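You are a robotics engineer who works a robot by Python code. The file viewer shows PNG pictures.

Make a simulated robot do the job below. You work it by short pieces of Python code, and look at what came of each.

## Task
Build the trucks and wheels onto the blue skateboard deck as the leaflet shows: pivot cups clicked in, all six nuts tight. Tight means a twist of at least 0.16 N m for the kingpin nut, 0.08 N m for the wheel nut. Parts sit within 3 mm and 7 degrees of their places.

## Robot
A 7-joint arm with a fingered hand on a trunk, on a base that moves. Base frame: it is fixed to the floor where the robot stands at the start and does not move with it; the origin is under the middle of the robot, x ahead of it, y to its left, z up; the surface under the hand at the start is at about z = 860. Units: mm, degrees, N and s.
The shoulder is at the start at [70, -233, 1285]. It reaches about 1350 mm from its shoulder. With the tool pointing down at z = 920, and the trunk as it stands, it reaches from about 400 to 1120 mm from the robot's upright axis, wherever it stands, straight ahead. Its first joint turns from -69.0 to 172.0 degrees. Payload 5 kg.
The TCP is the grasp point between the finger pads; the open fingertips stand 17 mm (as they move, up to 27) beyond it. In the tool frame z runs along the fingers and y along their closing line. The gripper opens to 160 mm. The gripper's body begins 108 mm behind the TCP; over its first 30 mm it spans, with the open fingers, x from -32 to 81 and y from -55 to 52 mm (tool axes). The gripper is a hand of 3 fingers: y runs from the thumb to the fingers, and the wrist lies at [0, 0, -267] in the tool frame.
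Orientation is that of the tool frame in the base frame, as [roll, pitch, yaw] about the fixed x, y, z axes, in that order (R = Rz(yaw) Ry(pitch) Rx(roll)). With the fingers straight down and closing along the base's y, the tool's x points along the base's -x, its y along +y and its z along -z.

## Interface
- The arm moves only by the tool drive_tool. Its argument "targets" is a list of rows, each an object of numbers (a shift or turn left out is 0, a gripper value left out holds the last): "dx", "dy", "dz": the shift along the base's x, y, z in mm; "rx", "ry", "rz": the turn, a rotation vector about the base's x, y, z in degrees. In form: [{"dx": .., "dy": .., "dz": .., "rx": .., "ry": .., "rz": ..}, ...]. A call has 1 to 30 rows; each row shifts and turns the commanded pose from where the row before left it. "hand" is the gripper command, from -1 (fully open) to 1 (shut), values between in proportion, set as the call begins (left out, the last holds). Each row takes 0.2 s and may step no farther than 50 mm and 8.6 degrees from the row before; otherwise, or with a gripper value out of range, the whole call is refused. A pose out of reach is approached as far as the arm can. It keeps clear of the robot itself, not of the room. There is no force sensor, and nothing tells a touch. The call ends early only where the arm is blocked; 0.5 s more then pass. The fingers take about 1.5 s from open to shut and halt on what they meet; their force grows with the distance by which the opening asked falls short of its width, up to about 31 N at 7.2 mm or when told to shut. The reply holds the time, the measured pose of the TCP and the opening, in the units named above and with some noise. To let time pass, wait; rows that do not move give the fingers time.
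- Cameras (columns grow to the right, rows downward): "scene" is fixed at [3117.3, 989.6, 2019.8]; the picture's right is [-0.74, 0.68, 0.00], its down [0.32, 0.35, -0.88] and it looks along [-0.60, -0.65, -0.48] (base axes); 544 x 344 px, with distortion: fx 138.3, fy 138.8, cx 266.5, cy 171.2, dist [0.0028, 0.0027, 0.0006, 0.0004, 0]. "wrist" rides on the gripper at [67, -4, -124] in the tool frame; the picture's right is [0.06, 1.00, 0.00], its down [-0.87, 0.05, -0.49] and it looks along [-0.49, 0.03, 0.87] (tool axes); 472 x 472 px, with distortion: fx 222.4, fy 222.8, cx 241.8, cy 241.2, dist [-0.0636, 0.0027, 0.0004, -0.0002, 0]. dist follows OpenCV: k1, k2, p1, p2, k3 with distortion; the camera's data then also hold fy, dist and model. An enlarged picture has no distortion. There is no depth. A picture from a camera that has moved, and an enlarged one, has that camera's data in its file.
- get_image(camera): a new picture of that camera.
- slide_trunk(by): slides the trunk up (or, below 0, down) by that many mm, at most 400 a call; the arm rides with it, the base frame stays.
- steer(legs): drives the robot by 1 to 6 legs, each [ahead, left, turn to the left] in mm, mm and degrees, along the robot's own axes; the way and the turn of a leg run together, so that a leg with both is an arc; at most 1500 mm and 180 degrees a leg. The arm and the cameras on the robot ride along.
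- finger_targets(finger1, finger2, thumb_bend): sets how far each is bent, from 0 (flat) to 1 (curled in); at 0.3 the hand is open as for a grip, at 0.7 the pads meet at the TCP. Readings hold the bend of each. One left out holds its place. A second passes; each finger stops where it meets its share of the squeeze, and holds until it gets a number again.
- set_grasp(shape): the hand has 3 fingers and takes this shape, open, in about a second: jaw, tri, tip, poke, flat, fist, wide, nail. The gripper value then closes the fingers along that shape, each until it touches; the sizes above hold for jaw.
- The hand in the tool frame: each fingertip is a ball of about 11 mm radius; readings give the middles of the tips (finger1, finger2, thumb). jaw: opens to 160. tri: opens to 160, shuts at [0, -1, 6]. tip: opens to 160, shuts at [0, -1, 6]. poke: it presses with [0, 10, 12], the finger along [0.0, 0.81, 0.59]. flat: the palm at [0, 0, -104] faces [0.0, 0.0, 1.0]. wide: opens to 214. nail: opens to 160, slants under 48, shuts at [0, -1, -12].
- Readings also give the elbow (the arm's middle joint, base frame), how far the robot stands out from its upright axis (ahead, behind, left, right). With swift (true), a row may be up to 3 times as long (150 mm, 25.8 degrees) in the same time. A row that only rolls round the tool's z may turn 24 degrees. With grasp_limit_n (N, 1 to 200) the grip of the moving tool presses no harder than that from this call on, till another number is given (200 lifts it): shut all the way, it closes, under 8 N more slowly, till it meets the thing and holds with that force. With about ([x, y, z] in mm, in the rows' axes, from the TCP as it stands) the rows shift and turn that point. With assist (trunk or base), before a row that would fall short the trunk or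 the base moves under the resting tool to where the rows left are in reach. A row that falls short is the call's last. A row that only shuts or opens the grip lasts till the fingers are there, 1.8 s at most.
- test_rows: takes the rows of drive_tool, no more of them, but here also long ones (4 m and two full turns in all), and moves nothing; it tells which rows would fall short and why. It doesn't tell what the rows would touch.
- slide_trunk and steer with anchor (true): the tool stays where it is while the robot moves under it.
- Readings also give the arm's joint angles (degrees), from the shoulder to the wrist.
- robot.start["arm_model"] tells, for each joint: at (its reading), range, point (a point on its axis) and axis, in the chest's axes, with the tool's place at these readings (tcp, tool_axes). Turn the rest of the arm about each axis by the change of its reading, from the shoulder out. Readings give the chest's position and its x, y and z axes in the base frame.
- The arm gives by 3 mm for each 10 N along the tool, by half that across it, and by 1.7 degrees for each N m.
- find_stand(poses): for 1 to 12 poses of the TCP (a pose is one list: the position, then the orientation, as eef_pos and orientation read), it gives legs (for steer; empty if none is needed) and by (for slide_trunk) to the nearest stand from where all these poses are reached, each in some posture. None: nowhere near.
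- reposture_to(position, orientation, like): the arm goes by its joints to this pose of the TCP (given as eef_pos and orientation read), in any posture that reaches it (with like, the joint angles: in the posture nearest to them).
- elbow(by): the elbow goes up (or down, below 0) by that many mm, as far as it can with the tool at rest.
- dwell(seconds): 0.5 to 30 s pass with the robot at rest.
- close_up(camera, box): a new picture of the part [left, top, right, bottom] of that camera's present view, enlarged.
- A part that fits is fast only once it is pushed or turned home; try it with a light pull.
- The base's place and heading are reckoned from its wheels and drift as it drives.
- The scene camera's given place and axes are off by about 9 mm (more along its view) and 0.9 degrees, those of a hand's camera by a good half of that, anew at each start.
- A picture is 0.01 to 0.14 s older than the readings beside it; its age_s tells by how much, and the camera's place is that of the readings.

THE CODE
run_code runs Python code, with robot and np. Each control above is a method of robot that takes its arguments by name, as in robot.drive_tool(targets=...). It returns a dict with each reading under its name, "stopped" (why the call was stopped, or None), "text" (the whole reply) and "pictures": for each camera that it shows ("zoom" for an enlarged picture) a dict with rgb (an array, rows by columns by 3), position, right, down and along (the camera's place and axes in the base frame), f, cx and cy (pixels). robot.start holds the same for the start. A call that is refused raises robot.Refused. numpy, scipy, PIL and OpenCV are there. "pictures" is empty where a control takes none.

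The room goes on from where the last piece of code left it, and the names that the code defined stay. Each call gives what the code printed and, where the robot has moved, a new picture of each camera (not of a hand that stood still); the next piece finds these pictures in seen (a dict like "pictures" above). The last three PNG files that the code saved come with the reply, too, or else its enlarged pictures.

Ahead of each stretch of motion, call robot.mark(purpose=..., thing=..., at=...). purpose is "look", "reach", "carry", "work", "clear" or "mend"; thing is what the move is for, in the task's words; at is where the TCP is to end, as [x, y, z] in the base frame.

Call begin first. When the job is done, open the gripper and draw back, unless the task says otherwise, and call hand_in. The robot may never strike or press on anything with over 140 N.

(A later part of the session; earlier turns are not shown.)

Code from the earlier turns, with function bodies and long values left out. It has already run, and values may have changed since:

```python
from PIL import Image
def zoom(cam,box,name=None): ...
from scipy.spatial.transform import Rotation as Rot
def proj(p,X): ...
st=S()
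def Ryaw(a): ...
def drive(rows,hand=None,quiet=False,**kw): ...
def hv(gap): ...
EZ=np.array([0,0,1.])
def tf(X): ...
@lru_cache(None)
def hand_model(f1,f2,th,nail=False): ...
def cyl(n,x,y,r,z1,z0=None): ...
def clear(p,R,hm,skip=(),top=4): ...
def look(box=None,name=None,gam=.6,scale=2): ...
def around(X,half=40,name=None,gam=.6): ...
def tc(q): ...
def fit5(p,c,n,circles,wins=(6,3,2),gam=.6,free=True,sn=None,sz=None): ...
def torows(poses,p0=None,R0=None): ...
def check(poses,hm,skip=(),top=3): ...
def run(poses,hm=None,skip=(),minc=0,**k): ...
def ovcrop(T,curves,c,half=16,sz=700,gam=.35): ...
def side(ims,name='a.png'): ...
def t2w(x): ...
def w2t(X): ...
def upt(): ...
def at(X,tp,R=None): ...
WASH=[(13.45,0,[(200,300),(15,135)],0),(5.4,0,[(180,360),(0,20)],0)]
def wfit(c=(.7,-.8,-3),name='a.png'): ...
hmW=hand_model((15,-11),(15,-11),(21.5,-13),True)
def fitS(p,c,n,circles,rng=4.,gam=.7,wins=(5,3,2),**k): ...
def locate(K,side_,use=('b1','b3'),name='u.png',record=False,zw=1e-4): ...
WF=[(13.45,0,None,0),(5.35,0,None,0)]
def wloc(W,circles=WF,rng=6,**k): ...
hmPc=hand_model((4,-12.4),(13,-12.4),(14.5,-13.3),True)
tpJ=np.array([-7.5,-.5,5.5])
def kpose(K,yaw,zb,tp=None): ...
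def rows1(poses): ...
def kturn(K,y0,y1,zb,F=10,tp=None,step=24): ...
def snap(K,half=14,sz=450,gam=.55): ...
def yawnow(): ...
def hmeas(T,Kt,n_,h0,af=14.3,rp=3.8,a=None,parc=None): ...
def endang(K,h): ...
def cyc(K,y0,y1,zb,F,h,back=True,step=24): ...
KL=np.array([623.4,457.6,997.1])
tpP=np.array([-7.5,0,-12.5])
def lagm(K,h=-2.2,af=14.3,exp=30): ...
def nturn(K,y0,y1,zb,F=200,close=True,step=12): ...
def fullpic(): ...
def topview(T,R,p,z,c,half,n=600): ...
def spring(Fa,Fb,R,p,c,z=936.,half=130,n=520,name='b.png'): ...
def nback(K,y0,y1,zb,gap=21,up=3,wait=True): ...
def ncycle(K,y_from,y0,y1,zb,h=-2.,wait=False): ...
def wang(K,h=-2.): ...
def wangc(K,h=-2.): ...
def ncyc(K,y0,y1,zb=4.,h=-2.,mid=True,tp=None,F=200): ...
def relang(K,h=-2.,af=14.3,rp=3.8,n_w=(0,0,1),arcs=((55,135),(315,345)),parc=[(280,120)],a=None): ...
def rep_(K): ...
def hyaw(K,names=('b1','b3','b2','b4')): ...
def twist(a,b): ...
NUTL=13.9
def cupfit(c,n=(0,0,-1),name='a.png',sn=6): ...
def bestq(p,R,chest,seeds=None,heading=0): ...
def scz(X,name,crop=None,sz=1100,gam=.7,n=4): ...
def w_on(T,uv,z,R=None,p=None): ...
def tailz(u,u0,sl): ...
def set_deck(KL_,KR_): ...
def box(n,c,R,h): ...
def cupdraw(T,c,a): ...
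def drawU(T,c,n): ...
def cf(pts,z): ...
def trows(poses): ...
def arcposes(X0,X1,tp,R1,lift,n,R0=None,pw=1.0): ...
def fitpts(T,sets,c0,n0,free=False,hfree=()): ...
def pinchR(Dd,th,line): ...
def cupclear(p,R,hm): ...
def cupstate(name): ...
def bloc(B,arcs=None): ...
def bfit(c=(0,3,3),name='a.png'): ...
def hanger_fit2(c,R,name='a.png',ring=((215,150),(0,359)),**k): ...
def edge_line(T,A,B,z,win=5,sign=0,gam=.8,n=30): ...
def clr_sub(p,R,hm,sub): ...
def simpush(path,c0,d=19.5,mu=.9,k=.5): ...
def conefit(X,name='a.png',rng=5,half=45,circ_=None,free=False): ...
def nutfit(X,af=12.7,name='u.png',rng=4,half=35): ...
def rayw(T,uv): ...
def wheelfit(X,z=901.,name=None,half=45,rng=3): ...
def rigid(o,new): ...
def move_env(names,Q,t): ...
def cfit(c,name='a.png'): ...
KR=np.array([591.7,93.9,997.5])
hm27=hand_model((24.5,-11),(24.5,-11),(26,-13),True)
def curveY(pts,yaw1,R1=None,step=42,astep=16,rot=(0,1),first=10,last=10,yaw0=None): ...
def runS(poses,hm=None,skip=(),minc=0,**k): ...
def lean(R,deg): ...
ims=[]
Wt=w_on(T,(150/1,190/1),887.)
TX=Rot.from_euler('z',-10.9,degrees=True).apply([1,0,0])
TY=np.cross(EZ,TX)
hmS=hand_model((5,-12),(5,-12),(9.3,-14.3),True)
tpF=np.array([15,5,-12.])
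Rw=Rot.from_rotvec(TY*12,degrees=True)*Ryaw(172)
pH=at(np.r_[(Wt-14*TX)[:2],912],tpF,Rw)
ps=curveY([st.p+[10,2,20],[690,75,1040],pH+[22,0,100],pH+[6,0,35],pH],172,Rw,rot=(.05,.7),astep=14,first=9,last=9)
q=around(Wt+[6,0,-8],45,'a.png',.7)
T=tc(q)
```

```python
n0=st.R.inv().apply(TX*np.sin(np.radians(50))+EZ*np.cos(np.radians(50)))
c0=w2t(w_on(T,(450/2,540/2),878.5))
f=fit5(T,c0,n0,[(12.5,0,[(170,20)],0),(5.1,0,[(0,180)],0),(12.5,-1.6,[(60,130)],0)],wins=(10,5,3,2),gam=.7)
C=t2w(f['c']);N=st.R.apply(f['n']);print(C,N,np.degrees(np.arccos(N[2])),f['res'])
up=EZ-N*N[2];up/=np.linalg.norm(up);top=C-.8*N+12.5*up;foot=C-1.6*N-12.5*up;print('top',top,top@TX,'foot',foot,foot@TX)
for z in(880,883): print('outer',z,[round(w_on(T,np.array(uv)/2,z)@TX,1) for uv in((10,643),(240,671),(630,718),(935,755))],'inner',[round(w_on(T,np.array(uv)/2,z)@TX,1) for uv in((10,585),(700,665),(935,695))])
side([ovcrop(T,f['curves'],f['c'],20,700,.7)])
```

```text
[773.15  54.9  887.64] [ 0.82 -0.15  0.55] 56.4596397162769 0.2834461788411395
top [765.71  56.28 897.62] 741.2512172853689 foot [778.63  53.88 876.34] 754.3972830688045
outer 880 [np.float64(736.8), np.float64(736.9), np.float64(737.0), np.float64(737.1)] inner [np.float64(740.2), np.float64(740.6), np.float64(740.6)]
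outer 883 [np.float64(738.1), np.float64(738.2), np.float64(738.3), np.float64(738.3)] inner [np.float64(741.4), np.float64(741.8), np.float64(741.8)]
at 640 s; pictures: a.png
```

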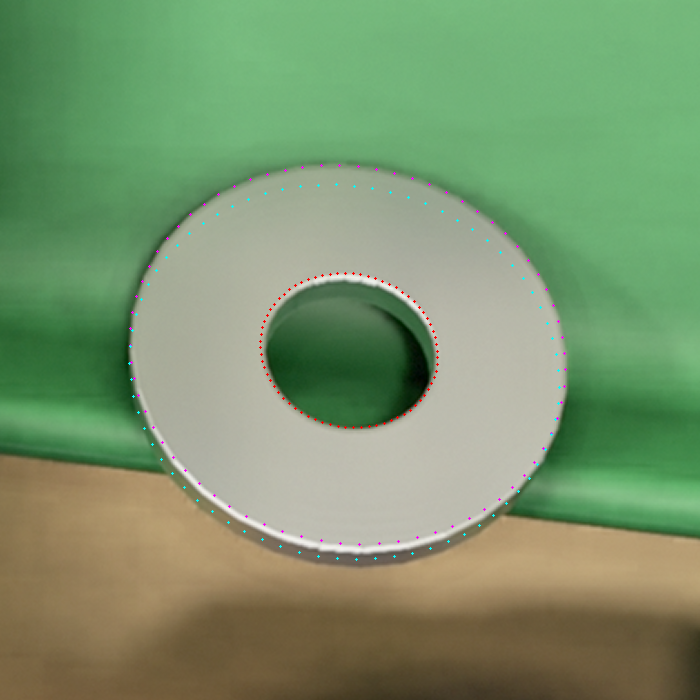

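```python
print(WF,WASH)
o=t2w(T['position']);k=(o[2]-867.6)/(o[2]-foot[2]);print(k,12.5*k)
top2=o+(top-o)*k;foot2=o+(foot-o)*k;print(top2,top2@TX,foot2,foot2@TX)
u0=top2@TX;v0=top2@TY
B=lambda u,z,v=v0: u*TX+v*TY+z*EZ
path=[(u0-15,901),(u0-13.5,893.5),(u0-8,893.8),(u0-3,895),(u0+2,895.5),(u0+7,895.7),(u0+10,896.5),(u0+10,905)]
ps=[(at(B(*p),tpF,Rw),Rw) for p in path];print(check(ps,hmS,top=3))
```

```text
[(13.45, 0, None, 0), (5.35, 0, None, 0)] [(13.45, 0, [(200, 300), (15, 135)], 0), (5.4, 0, [(180, 360), (0, 20)], 0)]
1.0680486215236331 13.350607769045414
[762.33  56.47 890.33] 737.8963400402936 [776.13  53.9  867.6 ] 751.9369774787511
[(0.8, 'wallN', 'f12', 3), (14.5, 'deck', 'f21', 0), (14.9, 'floor', 'f12', 2)]
at 640 s; pictures: none, as the robot has not moved
```

```python
path=[(u0-15,901),(u0-13.5,894.5),(u0-8.5,894.7),(u0-3.5,895.7),(u0+1.5,896),(u0+6,896),(u0+9,897),(u0+11,906),(u0+13,918)]
ps=[(at(B(*p),tpF,Rw),Rw) for p in path]
robot.mark(purpose='mend',thing='washer',at=[float(x) for x in ps[-3][0]])
run(ps,hmS,minc=1)
q=around(B(768,870),70,'a.png',.7);T=tc(q)
```

```text
clear [(1.7, 'wallN', 'f12', 3), (14.5, 'deck', 'f21', 0), (15.9, 'floor', 'f12', 2)] 9
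t 643.6 cmd [758.81  61.46 909.43] meas-cmd [0.3  0.56 1.27] rot [-0.34 -0.15 -0.37] gap 0.0 q [99, 29, -124, 92, -64, 18, -111]
at 646 s; pictures: scene, wrist, a.png
```

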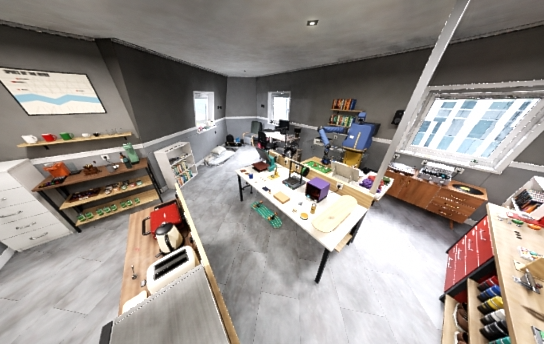

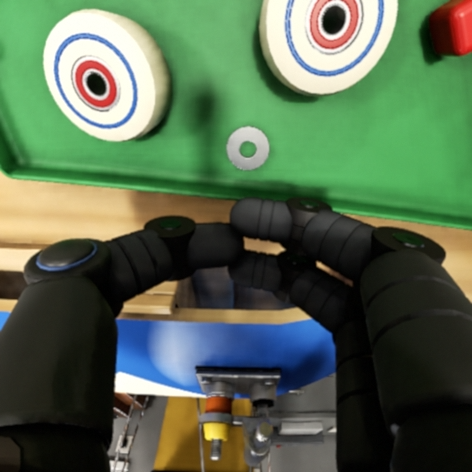

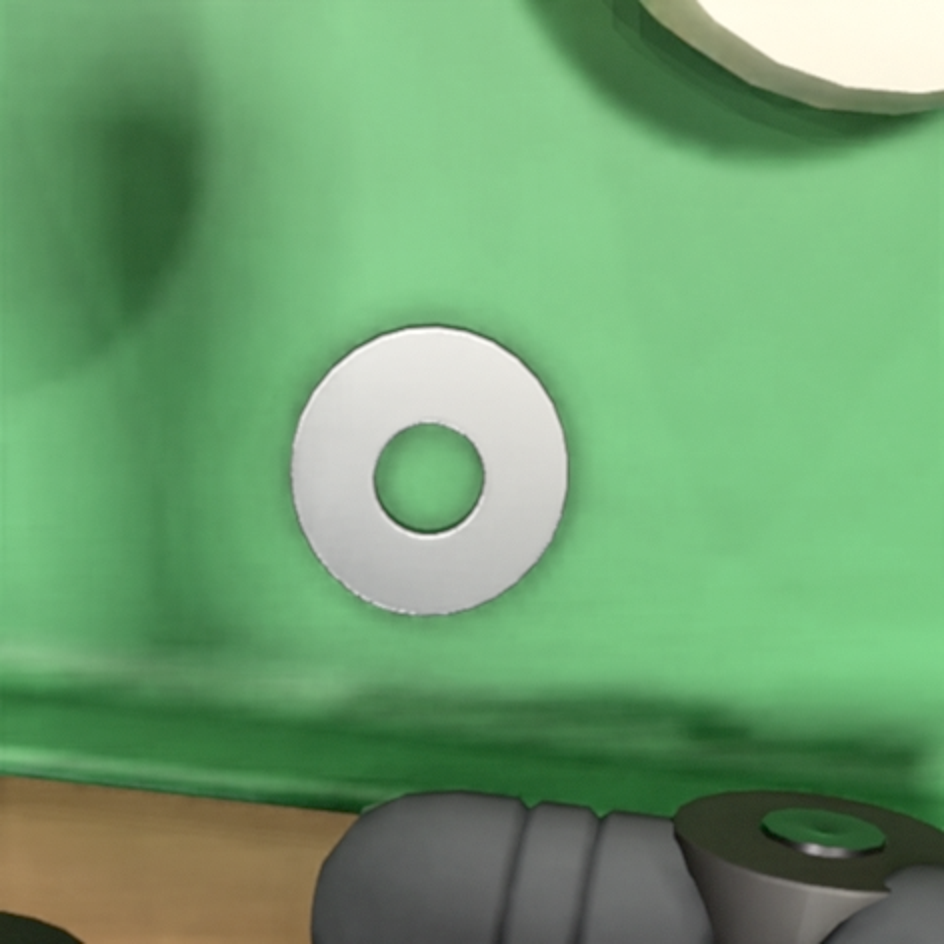

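```python
W=w_on(T,(430/2,472/2),869.4);ims=[];W=wloc(W,rng=3);Tq=tc(look());WD=w_on(Tq,proj(Tq,w2t(W)),869.2);print(WD,WD@TX);side(ims)
for ln in(0,1.2):
  for yaw in(174,177,180,183,186):
    R_=lean(Ryaw(yaw),ln);pG=at(np.r_[WD[:2],865.2],[.3,-.5,0],R_);print(ln,yaw,clear(pG,R_,hm27,['floor','bench'],2),clear(pG,R_,hmW,['floor','bench'],1))
```

```text
washer [792.74  54.89 868.11] tool [42.34  2.18 33.23] 0.26
[793.1   54.86 869.2 ] 768.4174286819339
0 174 [(-2.4, 'wheelB', 'th1'), (4.9, 'wallN', 'f22')] [(-1.4, 'wheelB', 'th1')]
0 177 [(0.5, 'wheelB', 'th1'), (5.0, 'wheelA', 'f12')] [(1.3, 'wheelB', 'th1')]
0 180 [(3.2, 'wheelA', 'f12'), (3.4, 'wheelB', 'th1')] [(2.6, 'wheelA', 'f11')]
0 183 [(1.3, 'wheelA', 'f12'), (4.6, 'wallN', 'th1')] [(0.3, 'wheelA', 'f11')]
0 186 [(-0.8, 'wheelA', 'f12'), (2.1, 'wallN', 'th1')] [(-1.9, 'wheelA', 'f11')]
1.2 174 [(-2.8, 'wheelB', 'th1'), (4.9, 'wallN', 'f22')] [(-1.8, 'wheelB', 'th1')]
1.2 177 [(0.2, 'wheelB', 'th1'), (5.0, 'wheelA', 'f12')] [(0.9, 'wheelB', 'th1')]
1.2 180 [(3.2, 'wheelA', 'f12'), (3.2, 'wheelB', 'th1')] [(2.5, 'wheelA', 'f11')]
1.2 183 [(1.3, 'wheelA', 'f12'), (4.2, 'wallN', 'th1')] [(0.3, 'wheelA', 'f11')]
1.2 186 [(-0.8, 'wheelA', 'f12'), (1.6, 'wallN', 'th1')] [(-2.0, 'wheelA', 'f11')]
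at 650 s; pictures: a.png
```

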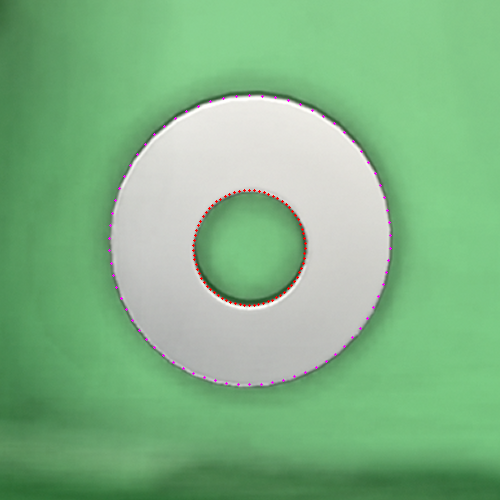

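```python
R_=lean(Ryaw(179.7),1.2);pG=at(np.r_[WD[:2],864.3],[.3,-.5,0],R_)
robot.mark(purpose='mend',thing='washer',at=[float(x) for x in pG])
ps=curveY([pG+[-10,2,46],pG+[0,0,40]],179.7,R_,astep=3.5,first=6,last=5,step=10,yaw0=172)
run(ps,hm27,['floor','bench'],minc=1.5,hand=hv(29),grasp_limit_n=30);print(st.last['fingertips'])
ims=[];W=wloc(WD,rng=3);Tq=tc(look());W=w_on(Tq,proj(Tq,w2t(W)),869.);print(W-WD);side(ims)
```

```text
clear [(10.5, 'wheelA', 'f12', 4), (18.1, 'wheelB', 'th1', 4), (26.4, 'wallN', 'f12', 0)] 5
t 652.5 cmd [792.8   54.36 904.31] meas-cmd [-1.1   0.37  2.03] rot [-0.08  0.02 -0.23] gap 27.0 q [100, 30, -126, 95, -60, 5, -115] 
[[14.6, 25.7, -11.6], [-15.7, 25.1, -11.0], [-0.2, -25.9, -12.7]]
washer [792.22  54.98 869.25] tool [-0.58 -1.35 35.04] 0.3
[-0.98  0.11 -0.2 ]
at 652 s; pictures: scene, wrist, a.png
```

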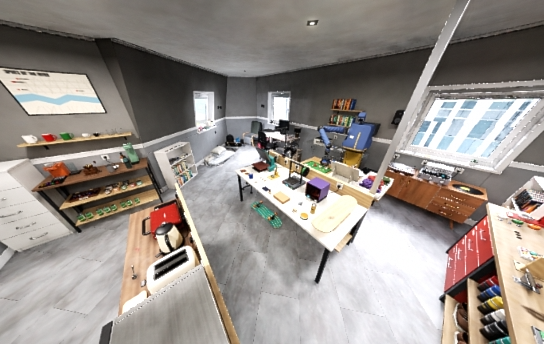

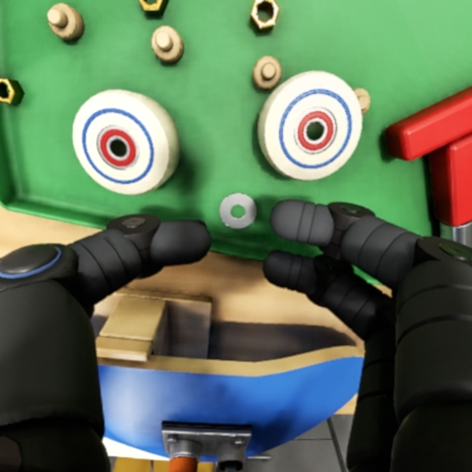

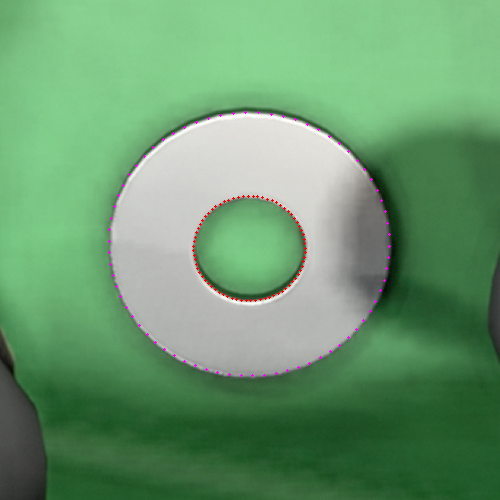

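```python
WD=W;pG=at(np.r_[WD[:2],864.3],[.1,-.5,0],R_)
run([(pG+[0,0,z],R_) for z in(28,15,6,1.5,0)],hm27,['floor','bench'],minc=1.5)
f0,_=wfit((.1,-.5,-4),'u.png')
drive([dict(dz=0)],hand=1,grasp_limit_n=3,quiet=True);print(st.last['fingertips'])
f1,_=wfit((.1,-.5,-4),'b.png')
robot.mark(purpose='carry',thing='washer',at=[float(x) for x in KR+[0,0,-12]])
run([(pG+[0,0,z],R_) for z in(3,9,17)]);print(st.last['fingertips'])
f,T=wfit((.1,-.5,-4))
```

```text
clear [(3.7, 'wheelB', 'th1', 3), (4.2, 'wheelA', 'f12', 1), (6.1, 'wallN', 'th1', 4)] 5
t 653.8 cmd [792.01  54.47 864.31] meas-cmd [0.14 0.24 0.35] rot [-0.07 -0.05 -0.09] gap 27.4 q [97, 29, -127, 93, -58, 4, -116] 
washer [ 0.42 -0.35 -4.58] [ 0.02  0.01 -1.  ] 0.16 level: [ 0.77 -0.37 -5.26] 0.3
[[15.0, 16.1, -11.2], [-15.1, 16.7, -10.9], [0.4, -19.9, -12.9]]
washer [ 0.79  0.   -4.51] [ 0.03  0.02 -1.  ] 0.17 level: [ 1.23 -0.01 -5.42] 0.42
t 655.9 cmd [792.01  54.47 881.31] meas-cmd [0.66 0.2  0.41] rot [ 0.   -0.24 -0.28] gap 13.6 q [99, 29, -126, 94, -58, 4, -115] 
[[15.5, 16.7, -12.5], [-14.7, 15.5, -12.0], [0.4, -19.9, -12.9]]
washer [ 0.67  0.01 -5.28] [ 0.01 -0.03 -1.  ] 0.21 level: [ 1.06 -0.02 -6.06] 0.37
at 656 s; pictures: scene, wrist, u.png, b.png, a.png
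```

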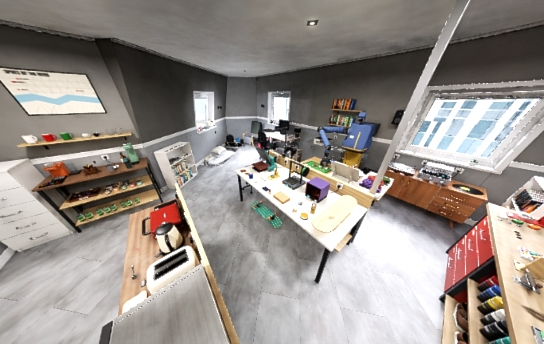

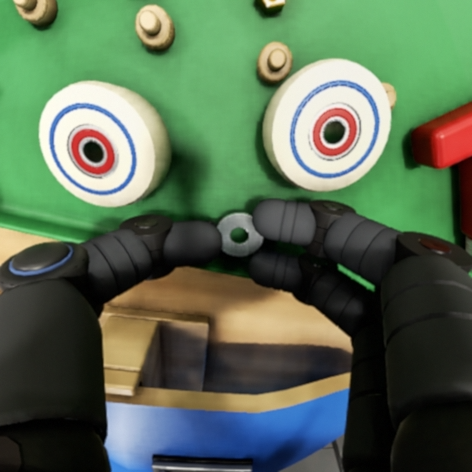

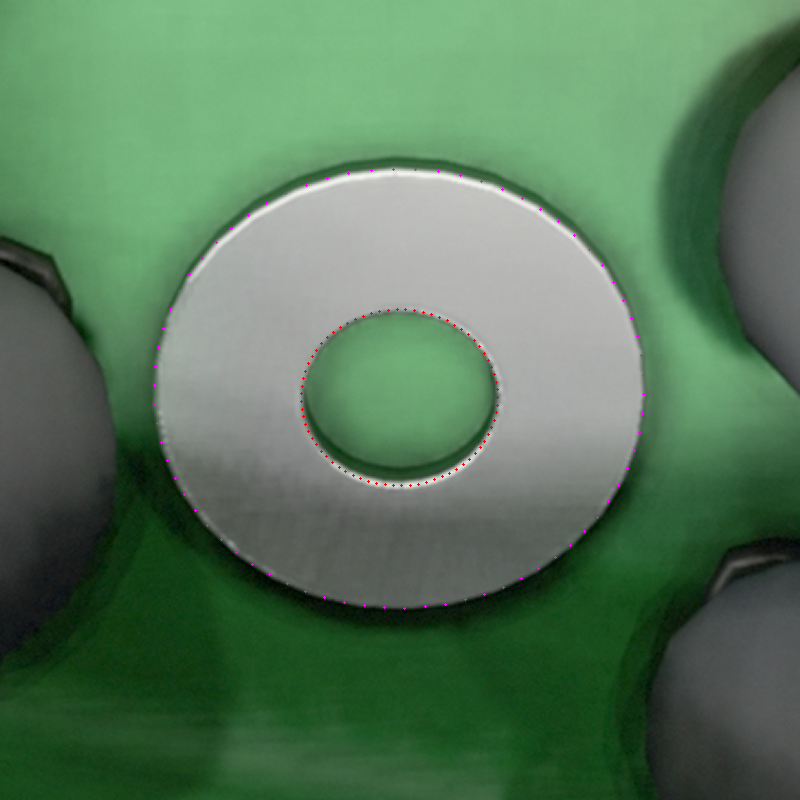

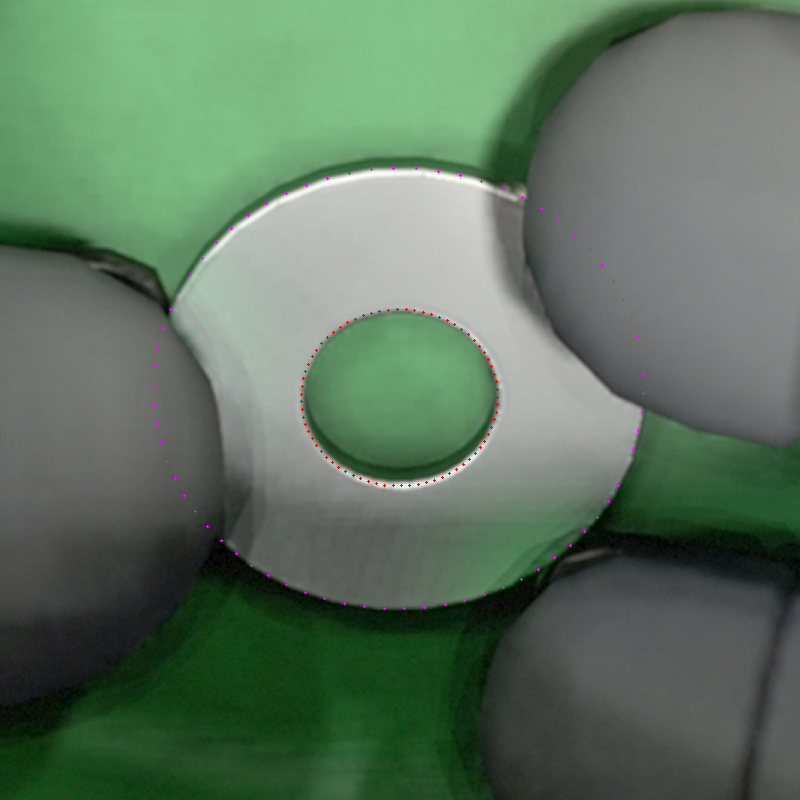

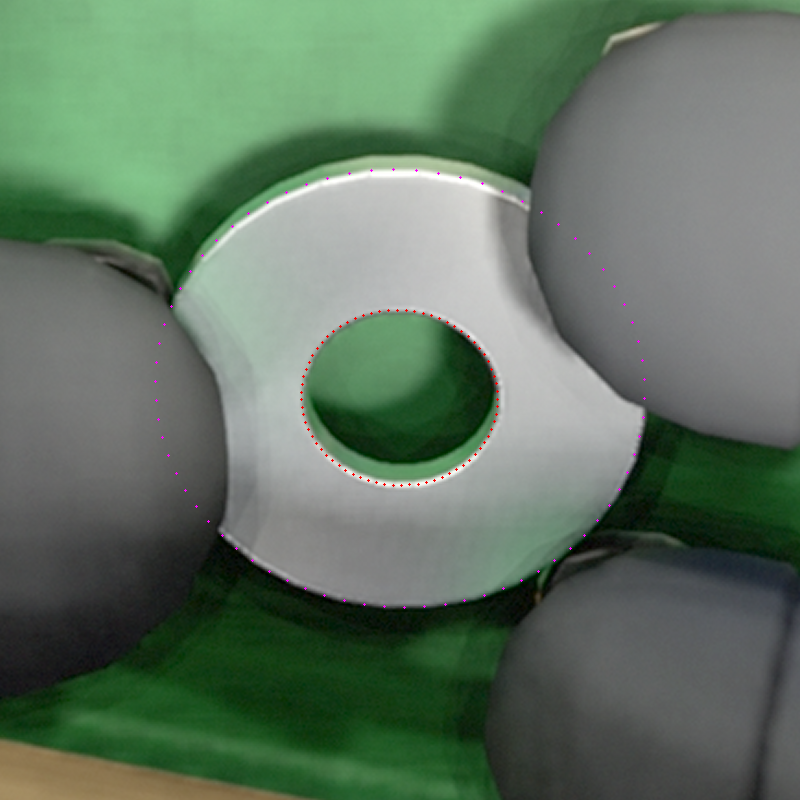

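```python
cW=f['c'].copy();Rk=Ryaw(71);pH=at(KR+[0,0,10],cW,Rk);p0=st.p.copy()
ps=curveY([p0+[0,0,40],p0+[-15,10,105],[690,95,1030],pH+[14,2,13],pH],71,Rk,rot=(.2,.92),astep=7.5,first=6,last=7,step=36,yaw0=179.7)
run(ps,hmW,['floor','bench','kingR'],minc=2);print(st.last['fingertips'])
f,T=wfit(cW,name='b.png')
q=around(KR,35,'a.png',.6);T=tc(q);print(proj(T,w2t(KR))*2)
```

```text
clear [(4.2, 'wheelA', 'f12', 0), (7.8, 'wheelB', 'th1', 0), (10.0, 'wallN', 'f22', 0)] 19
t 660.1 cmd [ 591.93   94.53 1002.22] meas-cmd [ 1.48 -1.21  1.13] rot [ 0.16  0.42 -0.18] gap 13.4 q [104, 38, -115, 126, -70, 0, 15] 
[[15.3, 16.3, -10.9], [-14.6, 16.5, -11.2], [0.8, -19.5, -14.1]]
washer [ 1.01  0.52 -5.5 ] [-0.02  0.05 -1.  ] 0.29 level: [ 0.52  0.54 -4.53] 0.62
[439.14 477.35]
at 660 s; pictures: scene, wrist, b.png, a.png
```

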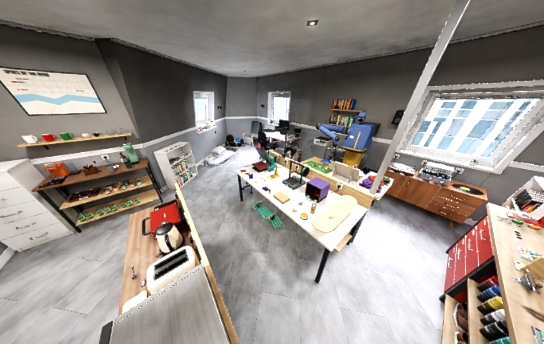

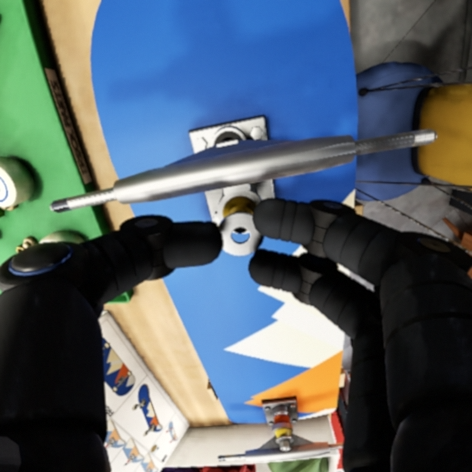

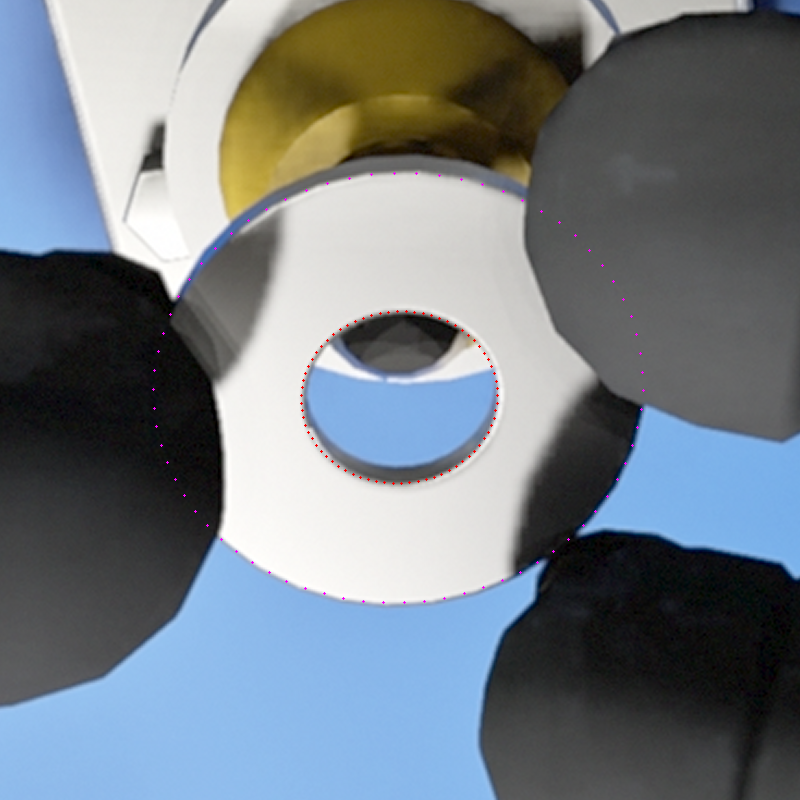

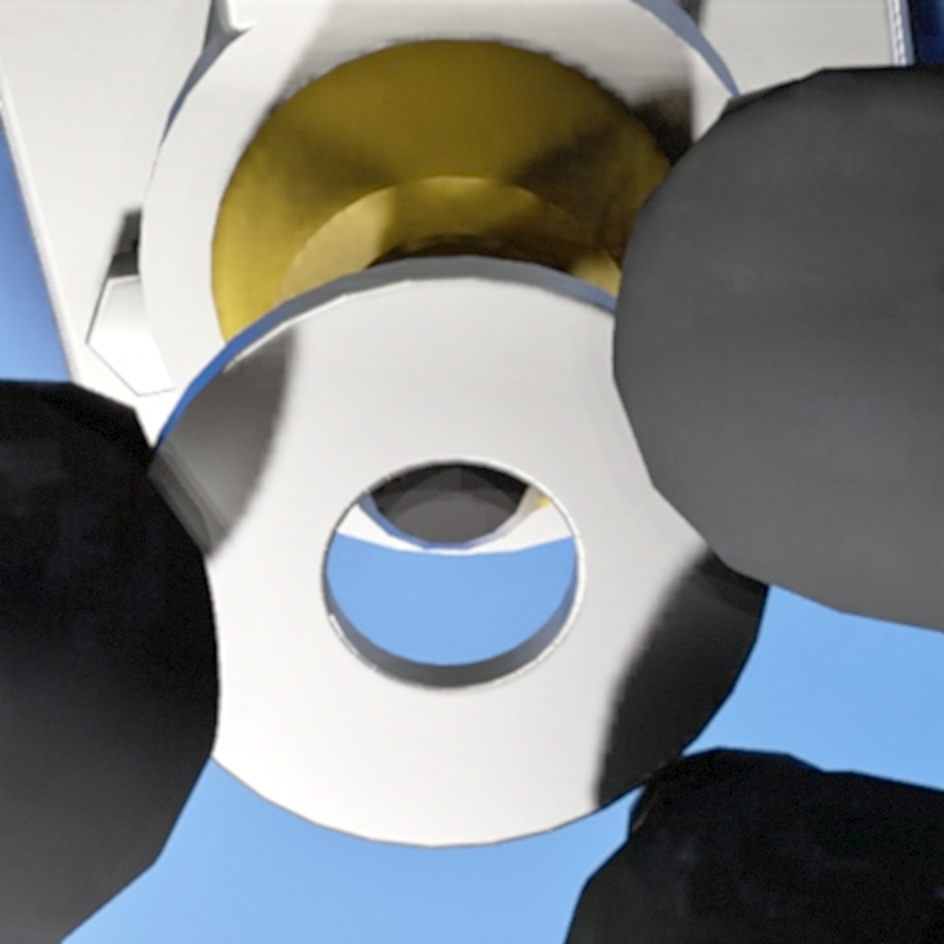

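```python
cW=f['c'].copy()
g=fit5(T,w2t(KR),upt(),[(3.8,0,[(30,150)],1)],wins=(7,3,2),free=False,sz=.01);K_=w_on(T,proj(T,g['c']),KR[2]);print(K_,g['res'],t2w(cW))
side([ovcrop(T,g['curves'],g['c'],12,600,.6)],'b.png')
assert np.linalg.norm(K_-KR)<2
R_=st.R
ps=[(at(K_+[0,0,z],cW,R_),R_) for z in(6,2.5,-.5,-3.5,-7)]
run(ps,hmW,['kingR','stackR'],minc=1);print(st.last['fingertips'])
im,_=snap(K_,18,700,.6);side([im])
```

```text
[591.66  93.65 997.5 ] 0.34729108030553835 [ 591.11   93.74 1007.72]
clear [(3.0, 'hbodyR', 'f12', 4), (3.8, 'hmidR', 'f12', 4), (7.8, 'haxleR', 'f12', 4)] 5
t 661.6 cmd [592.48  94.43 985.  ] meas-cmd [-0.63  1.15 -0.54] rot [ 0.18  0.46 -0.12] gap 11.5 q [102, 37, -116, 125, -70, -2, 14] 
[[14.3, 14.7, -12.1], [-15.1, 15.9, -11.9], [-0.3, -19.8, -13.2]]
at 662 s; pictures: scene, wrist, b.png, a.png
```

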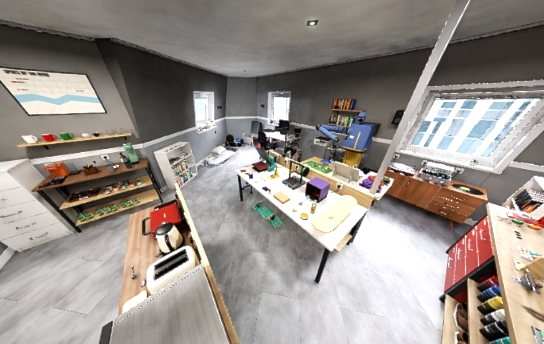

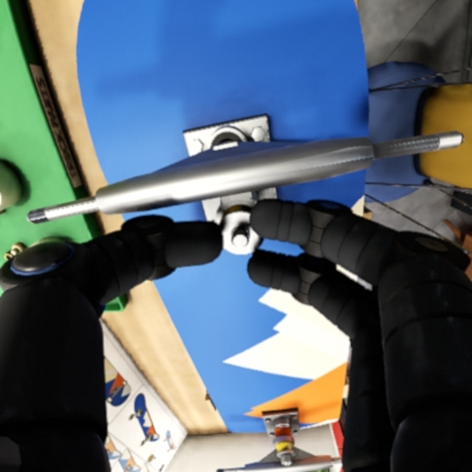

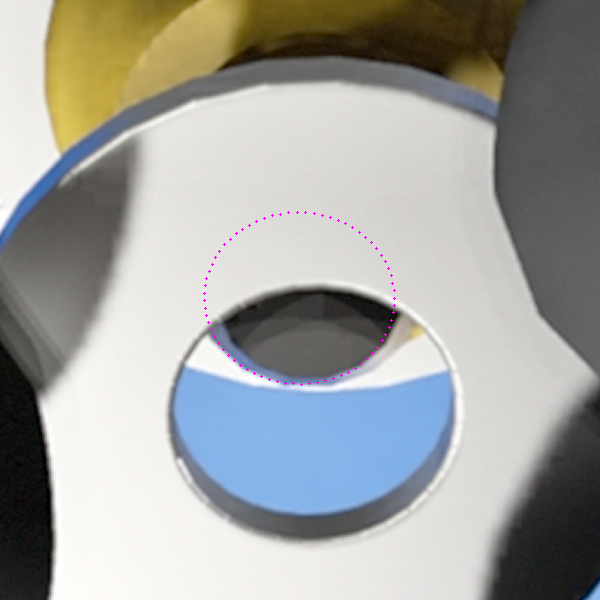

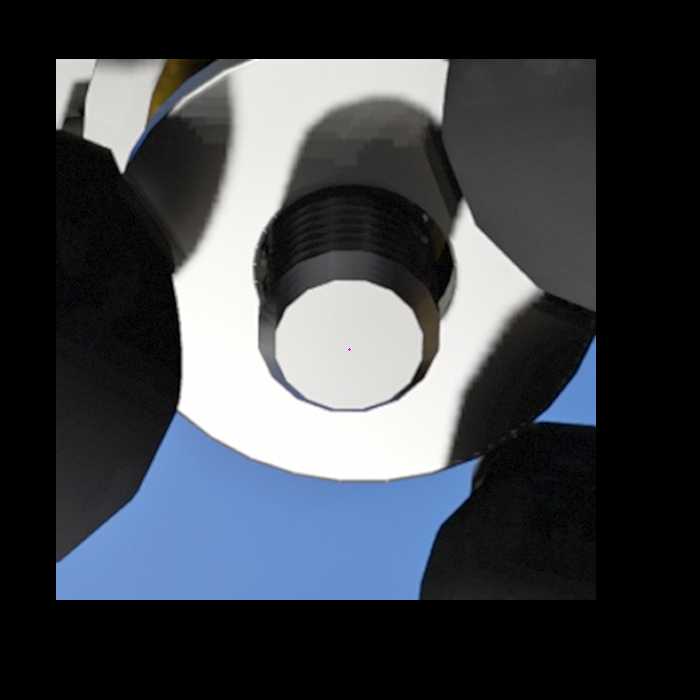

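```python
robot.mark(purpose='clear',thing='washer',at=[float(x) for x in st.p+[0,0,30]])
drive([dict(dz=0)],hand=hv(27),grasp_limit_n=30,quiet=True)
im,_=snap(K_+[0,0,-8],20,700,.6);side([im]);KR=np.array([591.7,93.7,997.5])
for i,(p,R,r) in enumerate(st.log):
    if 296<r['clock']<392: print(i,r['clock'],np.round(p,1),round((R.as_euler('xyz',degrees=True)[2]+180)%360),[np.round(t[1:]).astype(int).tolist() for t in np.array(r['fingertips'])])
print(NUTL,KL,tpJ,tpP)
```

```text
136 296.6 [ 619.6  451.7 1003.7] 56 [[5, 4], [13, 6], [-13, 2]]
137 298.9 [ 631.   454.3 1004.3] 158 [[19, 7], [19, 6], [-20, 4]]
138 300.9 [ 619.6  451.7 1003.5] 56 [[4, 4], [13, 6], [-14, 4]]
139 303.4 [ 631.   454.3 1004.1] 158 [[20, 6], [19, 6], [-20, 4]]
140 305.6 [ 619.7  451.6 1003.3] 57 [[6, 4], [13, 6], [-15, 4]]
141 308.1 [ 630.9  454.2 1003.9] 157 [[19, 6], [18, 6], [-19, 4]]
142 310.1 [ 619.7  451.6 1003.1] 57 [[4, 3], [14, 6], [-13, 4]]
143 312.4 [ 630.9  454.2 1003.7] 157 [[18, 6], [18, 6], [-19, 4]]
144 314.6 [ 619.4  451.8 1003.1] 54 [[4, 2], [10, 5], [-7, 2]]
145 316.9 [ 630.9  454.2 1004. ] 157 [[20, 6], [19, 6], [-19, 4]]
146 318.9 [ 619.2  452.3 1002.9] 55 [[7, 5], [13, 6], [-15, 2]]
147 321.2 [ 630.6  454.8 1003.8] 157 [[19, 6], [19, 6], [-18, 4]]
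148 322.4 [ 627.5  451.6 1032.6] 122 [[19, 6], [19, 6], [-21, 5]]
149 325.7 [ 625.2  450.8 1008.6] 104 [[20, -12], [20, -11], [-28, -13]]
150 327.3 [625.2 450.3 988.6] 104 [[20, -12], [20, -11], [-22, -13]]
151 328.4 [625.2 450.3 988.6] 104 [[10, -13], [13, -12], [-15, -14]]
152 329.8 [620.5 450.7 988.6] 67 [[4, -15], [16, -11], [-14, -14]]
153 331.9 [627.7 451.5 988.6] 125 [[18, -12], [19, -12], [-21, -13]]
154 335.8 [625.3 450.4 988.6] 105 [[-2, -16], [14, -10], [-13, -13]]
155 336.8 [620.8 450.6 988.6] 70 [[-1, -16], [14, -10], [-13, -11]]
156 338.3 [620.8 450.6 988.6] 70 [[19, -13], [20, -12], [-21, -13]]
157 339.4 [627.6 451.4 988.6] 124 [[21, -12], [21, -12], [-23, -12]]
158 345.1 [620.8 450.6 988.6] 70 [[5, -14], [14, -11], [-15, -13]]
159 346.4 [620.8 450.6 988.6] 70 [[20, -12], [21, -12], [-23, -13]]
160 350.6 [623.8 450.1 997.6] 93 [[21, -12], [21, -12], [-23, -13]]
161 351.9 [627.6 451.4 997.6] 124 [[21, -12], [21, -12], [-23, -13]]
162 352.8 [627.6 451.4 987.6] 124 [[21, -12], [21, -12], [-23, -13]]
163 354.6 [627.6 451.4 987.6] 124 [[5, -14], [14, -11], [-15, -13]]
164 355.7 [625.2 450.3 987.6] 104 [[-2, -17], [15, -9], [-14, -13]]
165 356.7 [622.9 450.1 987.6] 86 [[-2, -17], [15, -9], [-14, -13]]
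166 357.8 [620.6 450.6 987.9] 68 [[-5, -18], [12, -10], [-11, -13]]
167 359.6 [620.6 450.6 987.9] 68 [[20, -13], [27, -12], [-23, -14]]
168 361.8 [627.6 451.4 988.6] 124 [[20, -13], [20, -11], [-22, -14]]
169 368.2 [621.7 450.3 988.6] 77 [[-2, -16], [15, -11], [-13, -12]]
170 369.8 [621.7 450.3 988.6] 77 [[19, -12], [22, -12], [-23, -14]]
171 372.0 [628.  451.7 988.6] 128 [[21, -12], [22, -12], [-23, -14]]
172 376.5 [620.8 450.6 988.6] 70 [[-2, -17], [15, -10], [-14, -12]]
173 378.0 [620.8 450.6 988.6] 70 [[21, -12], [21, -10], [-23, -13]]
174 379.9 [627.2 451.1 997.6] 120 [[21, -12], [21, -10], [-23, -13]]
175 380.5 [627.2 451.1 993.6] 120 [[21, -12], [21, -10], [-23, -13]]
176 381.1 [627.2 451.1 991.1] 120 [[21, -12], [21, -10], [-23, -13]]
177 381.7 [627.2 451.1 988.6] 120 [[21, -12], [21, -10], [-23, -13]]
178 383.3 [626.9 451.  987.6] 118 [[-1, -18], [15, -10], [-14, -13]]
179 384.0 [626.2 450.6 987.6] 112 [[-1, -17], [16, -10], [-14, -12]]
180 384.7 [625.5 450.4 987.6] 106 [[-1, -17], [15, -10], [-14, -12]]
181 385.3 [624.7 450.2 987.6] 100 [[-1, -17], [16, -10], [-14, -12]]
182 385.9 [623.9 450.1 987.6] 94 [[-1, -17], [16, -10], [-14, -12]]
183 386.4 [623.1 450.1 987.6] 88 [[-1, -17], [16, -10], [-14, -12]]
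184 387.1 [622.4 450.2 987.6] 82 [[-1, -17], [16, -10], [-14, -12]]
185 388.5 [622.4 450.2 987.6] 82 [[22, -13], [23, -12], [-24, -13]]
186 390.1 [ 622.4  450.2 1032.6] 82 [[22, -13], [23, -12], [-24, -13]]
13.9 [623.4 457.6 997.1] [-7.5 -0.5  5.5] [ -7.5   0.  -12.5]
at 663 s; pictures: scene, wrist, a.png
```

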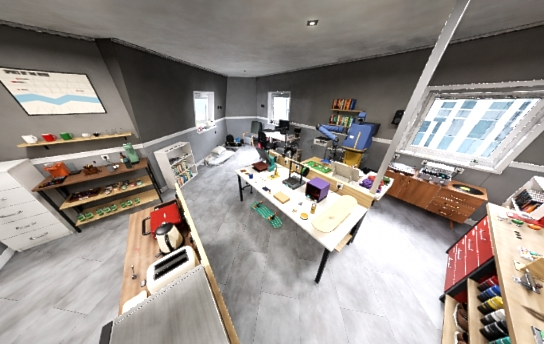

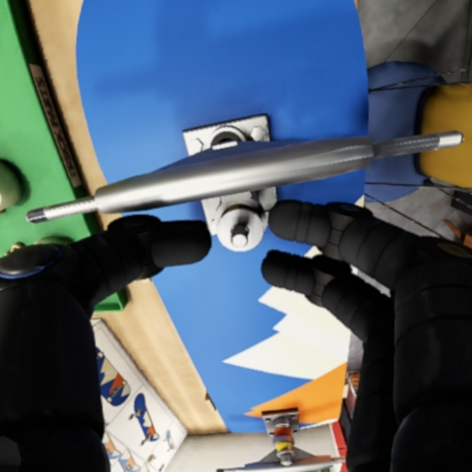

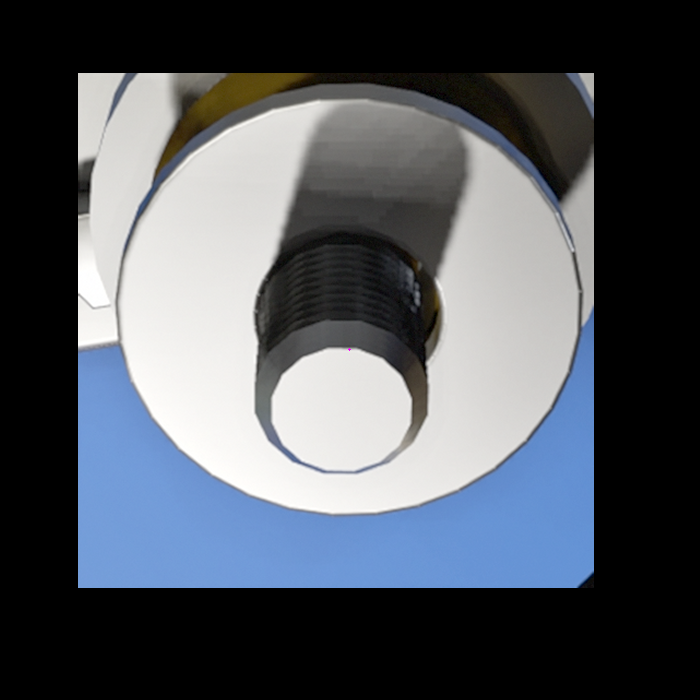

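```python
cyl('stackR',*KR[:2],13.5,985.3,940)
hm21=hand_model((21,-12),(21,-12),(23,-13),True)
for y in(62,66,70,90,120,124,128): print(y,clear(*kpose(KL,y,3,tpP),hm21,['kingL','stackL'],1),clear(*kpose(KL,y,3,tpP),hmPc,['kingL','stackL'],1))
pH,Rk=kpose(KL,90,20,tpP)
robot.mark(purpose='reach',thing='kingpin nut',at=[float(x) for x in kpose(KL,90,3,tpP)[0]])
ps=curveY([st.p+[0,3,22],st.p+[3,50,45],pH+[-3,-60,22],pH],90,rot=(.1,.9),first=8,last=8,astep=7)
run(ps,hm27,['kingR','stackR'],minc=2,hand=hv(21))
K_=locate(KL,'L',('b1','b3'),'u.png')
im,w=wang(KL,-2.);side([im])
```

```text
62 [(-3.7, 'hbodyL', 'f22')] [(-2.9, 'hbodyL', 'f21')]
66 [(-2.2, 'hbodyL', 'f22')] [(-1.3, 'hbodyL', 'f21')]
70 [(-0.5, 'hbodyL', 'f22')] [(0.5, 'hmidL', 'f21')]
90 [(7.3, 'hbodyL', 'f22')] [(6.7, 'hbodyL', 'f22')]
120 [(-0.7, 'hmidL', 'th1')] [(0.9, 'hmidL', 'th1')]
124 [(-2.0, 'hmidL', 'th1')] [(-0.7, 'hmidL', 'th1')]
128 [(-2.8, 'hmidL', 'th1')] [(-2.1, 'hbodyL', 'th1')]
clear [(6.5, 'hbodyR', 'f12', 0), (7.3, 'hmidR', 'f12', 0), (11.3, 'haxleR', 'f12', 0)] 12
t 665.5 cmd [ 623.4  450.1 1004.6] meas-cmd [ 1.52  0.04 -0.23] rot [-0.13  0.37 -0.28] gap 20.2 q [101, 1, -109, 101, -70, 7, 10] 
b1 32 25.3 ; b3 46 25.3 ; kingpin top [622.33 457.74 997.13] [0.23, 0.23]
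yaw 90  flats in room 14.4 (np.float64(-1.8), np.float64(44.4), np.int64(31), 70) [[15.0, 19.7, -12.3], [-15.1, 20.9, -11.2], [0.1, -23.0, -13.4]]
at 666 s; pictures: scene, wrist, u.png, a.png
```

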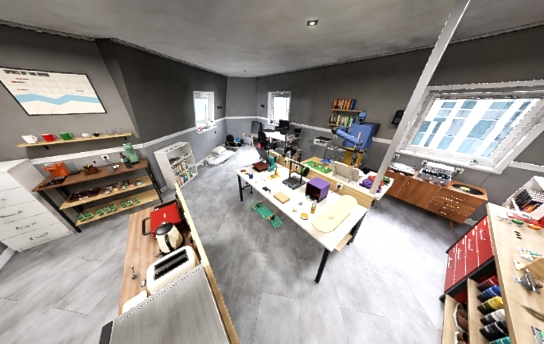

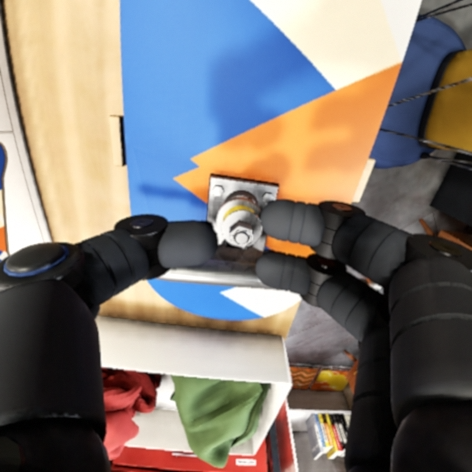

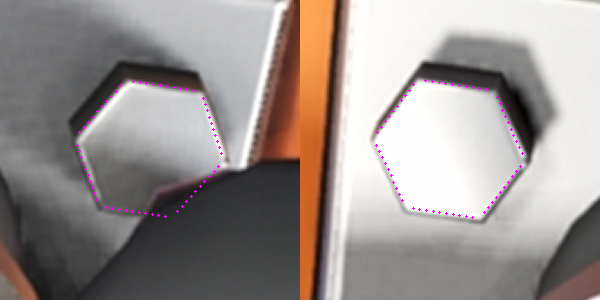

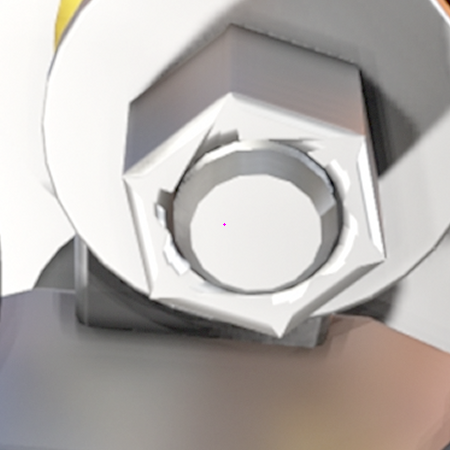

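```python
def pinfit(K,rng=3,arc=None,show=None):
    q=around(K,26);T=tc(q);g=fitS(T,w2t(K),upt(),[(3.8,0,arc,0)],rng=rng,free=False,sz=.01,wins=(4,2));W=w_on(T,proj(T,g['c']),K[2]);print('pin',W,round(g['res'],2))
    if show: side([ovcrop(T,g['curves'],g['c'],13,600,.8)],show)
    return W
K_=pinfit(KL+[-1.7,.5,0],2,show='u.png');KL0=KL.copy();KL=K_.copy()
run([kpose(KL,90,z,tpP) for z in(12,6,3)])
im0,w=wang(KL,-2.);K_=pinfit(KL,2)
```

```text
pin [621.58 458.03 997.1 ] 0.26
t 666.7 cmd [621.58 450.53 987.6 ] meas-cmd [ 1.57 -0.13  0.31] rot [-0.01  0.35 -0.28] gap 20.2 q [100, 0, -109, 101, -69, 6, 10] 
yaw 90  flats in room 14.7 (np.float64(-1.8), np.float64(44.7), np.int64(32), 70) [[15.0, 19.7, -12.3], [-15.1, 20.9, -11.2], [0.1, -23.0, -13.4]]
pin [622.43 458.3  997.1 ] 0.33
at 667 s; pictures: scene, wrist, u.png
```

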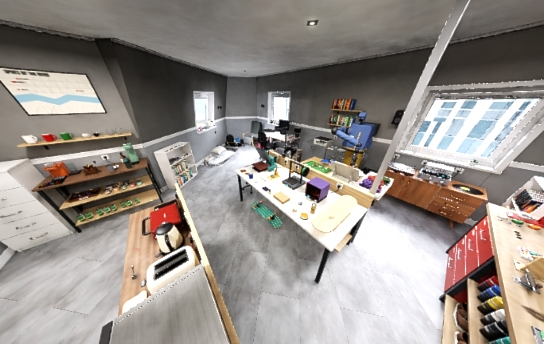

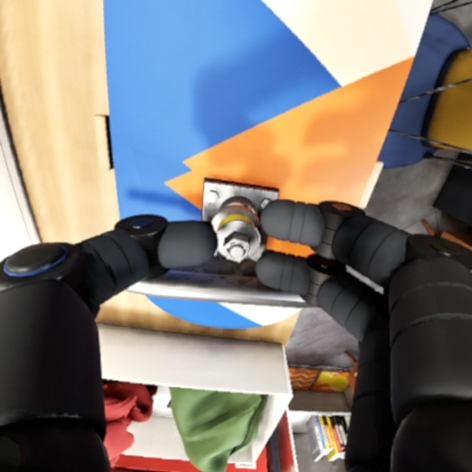

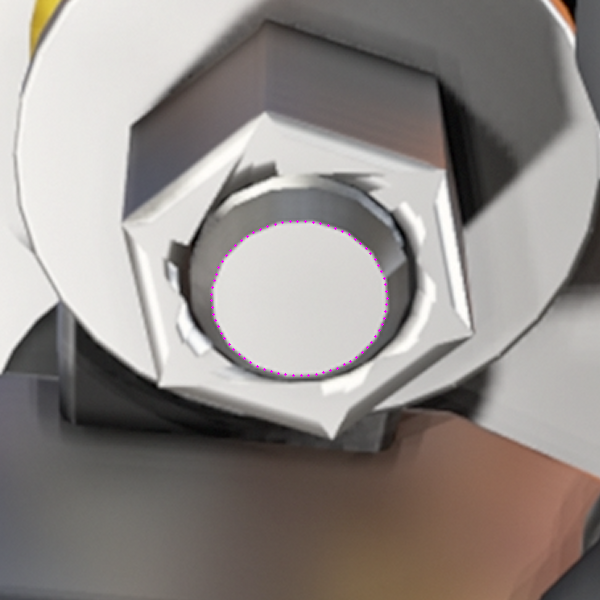

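```python
KL=np.array([622.1,458.2,997.1])
robot.mark(purpose='work',thing='kingpin nut',at=[float(x) for x in kpose(KL,117,3,tpP)[0]])
def rot_(): return np.round((st.mR*st.R.inv()).as_rotvec(degrees=True),2)
drive([dict(dz=0)]+torows([kpose(KL,y,3,tpP) for y in(96,102,108)]),hand=1,grasp_limit_n=200,quiet=True);im1,w=wang(KL,-2.);print(rot_())
drive(torows([kpose(KL,y,3,tpP) for y in(113,118)]),quiet=True);im2,w=wang(KL,-2.);print(rot_())
side([im0,im1,im2])
```

```text
yaw 108  flats in room 15.2 (np.float64(-3.27), np.float64(27.2), np.int64(21), 34) [[14.8, -1.4, -16.7], [-14.5, 14.4, -10.2], [-0.3, -13.7, -13.4]]
[-0.12  0.16 -0.49]
yaw 118  flats in room 16.8 (np.float64(-1.82), np.float64(18.8), np.int64(16), 25) [[14.8, -1.4, -16.7], [-14.5, 14.4, -10.2], [-0.3, -13.7, -13.4]]
[ 0.05  0.12 -0.54]
at 669 s; pictures: scene, wrist, a.png
```

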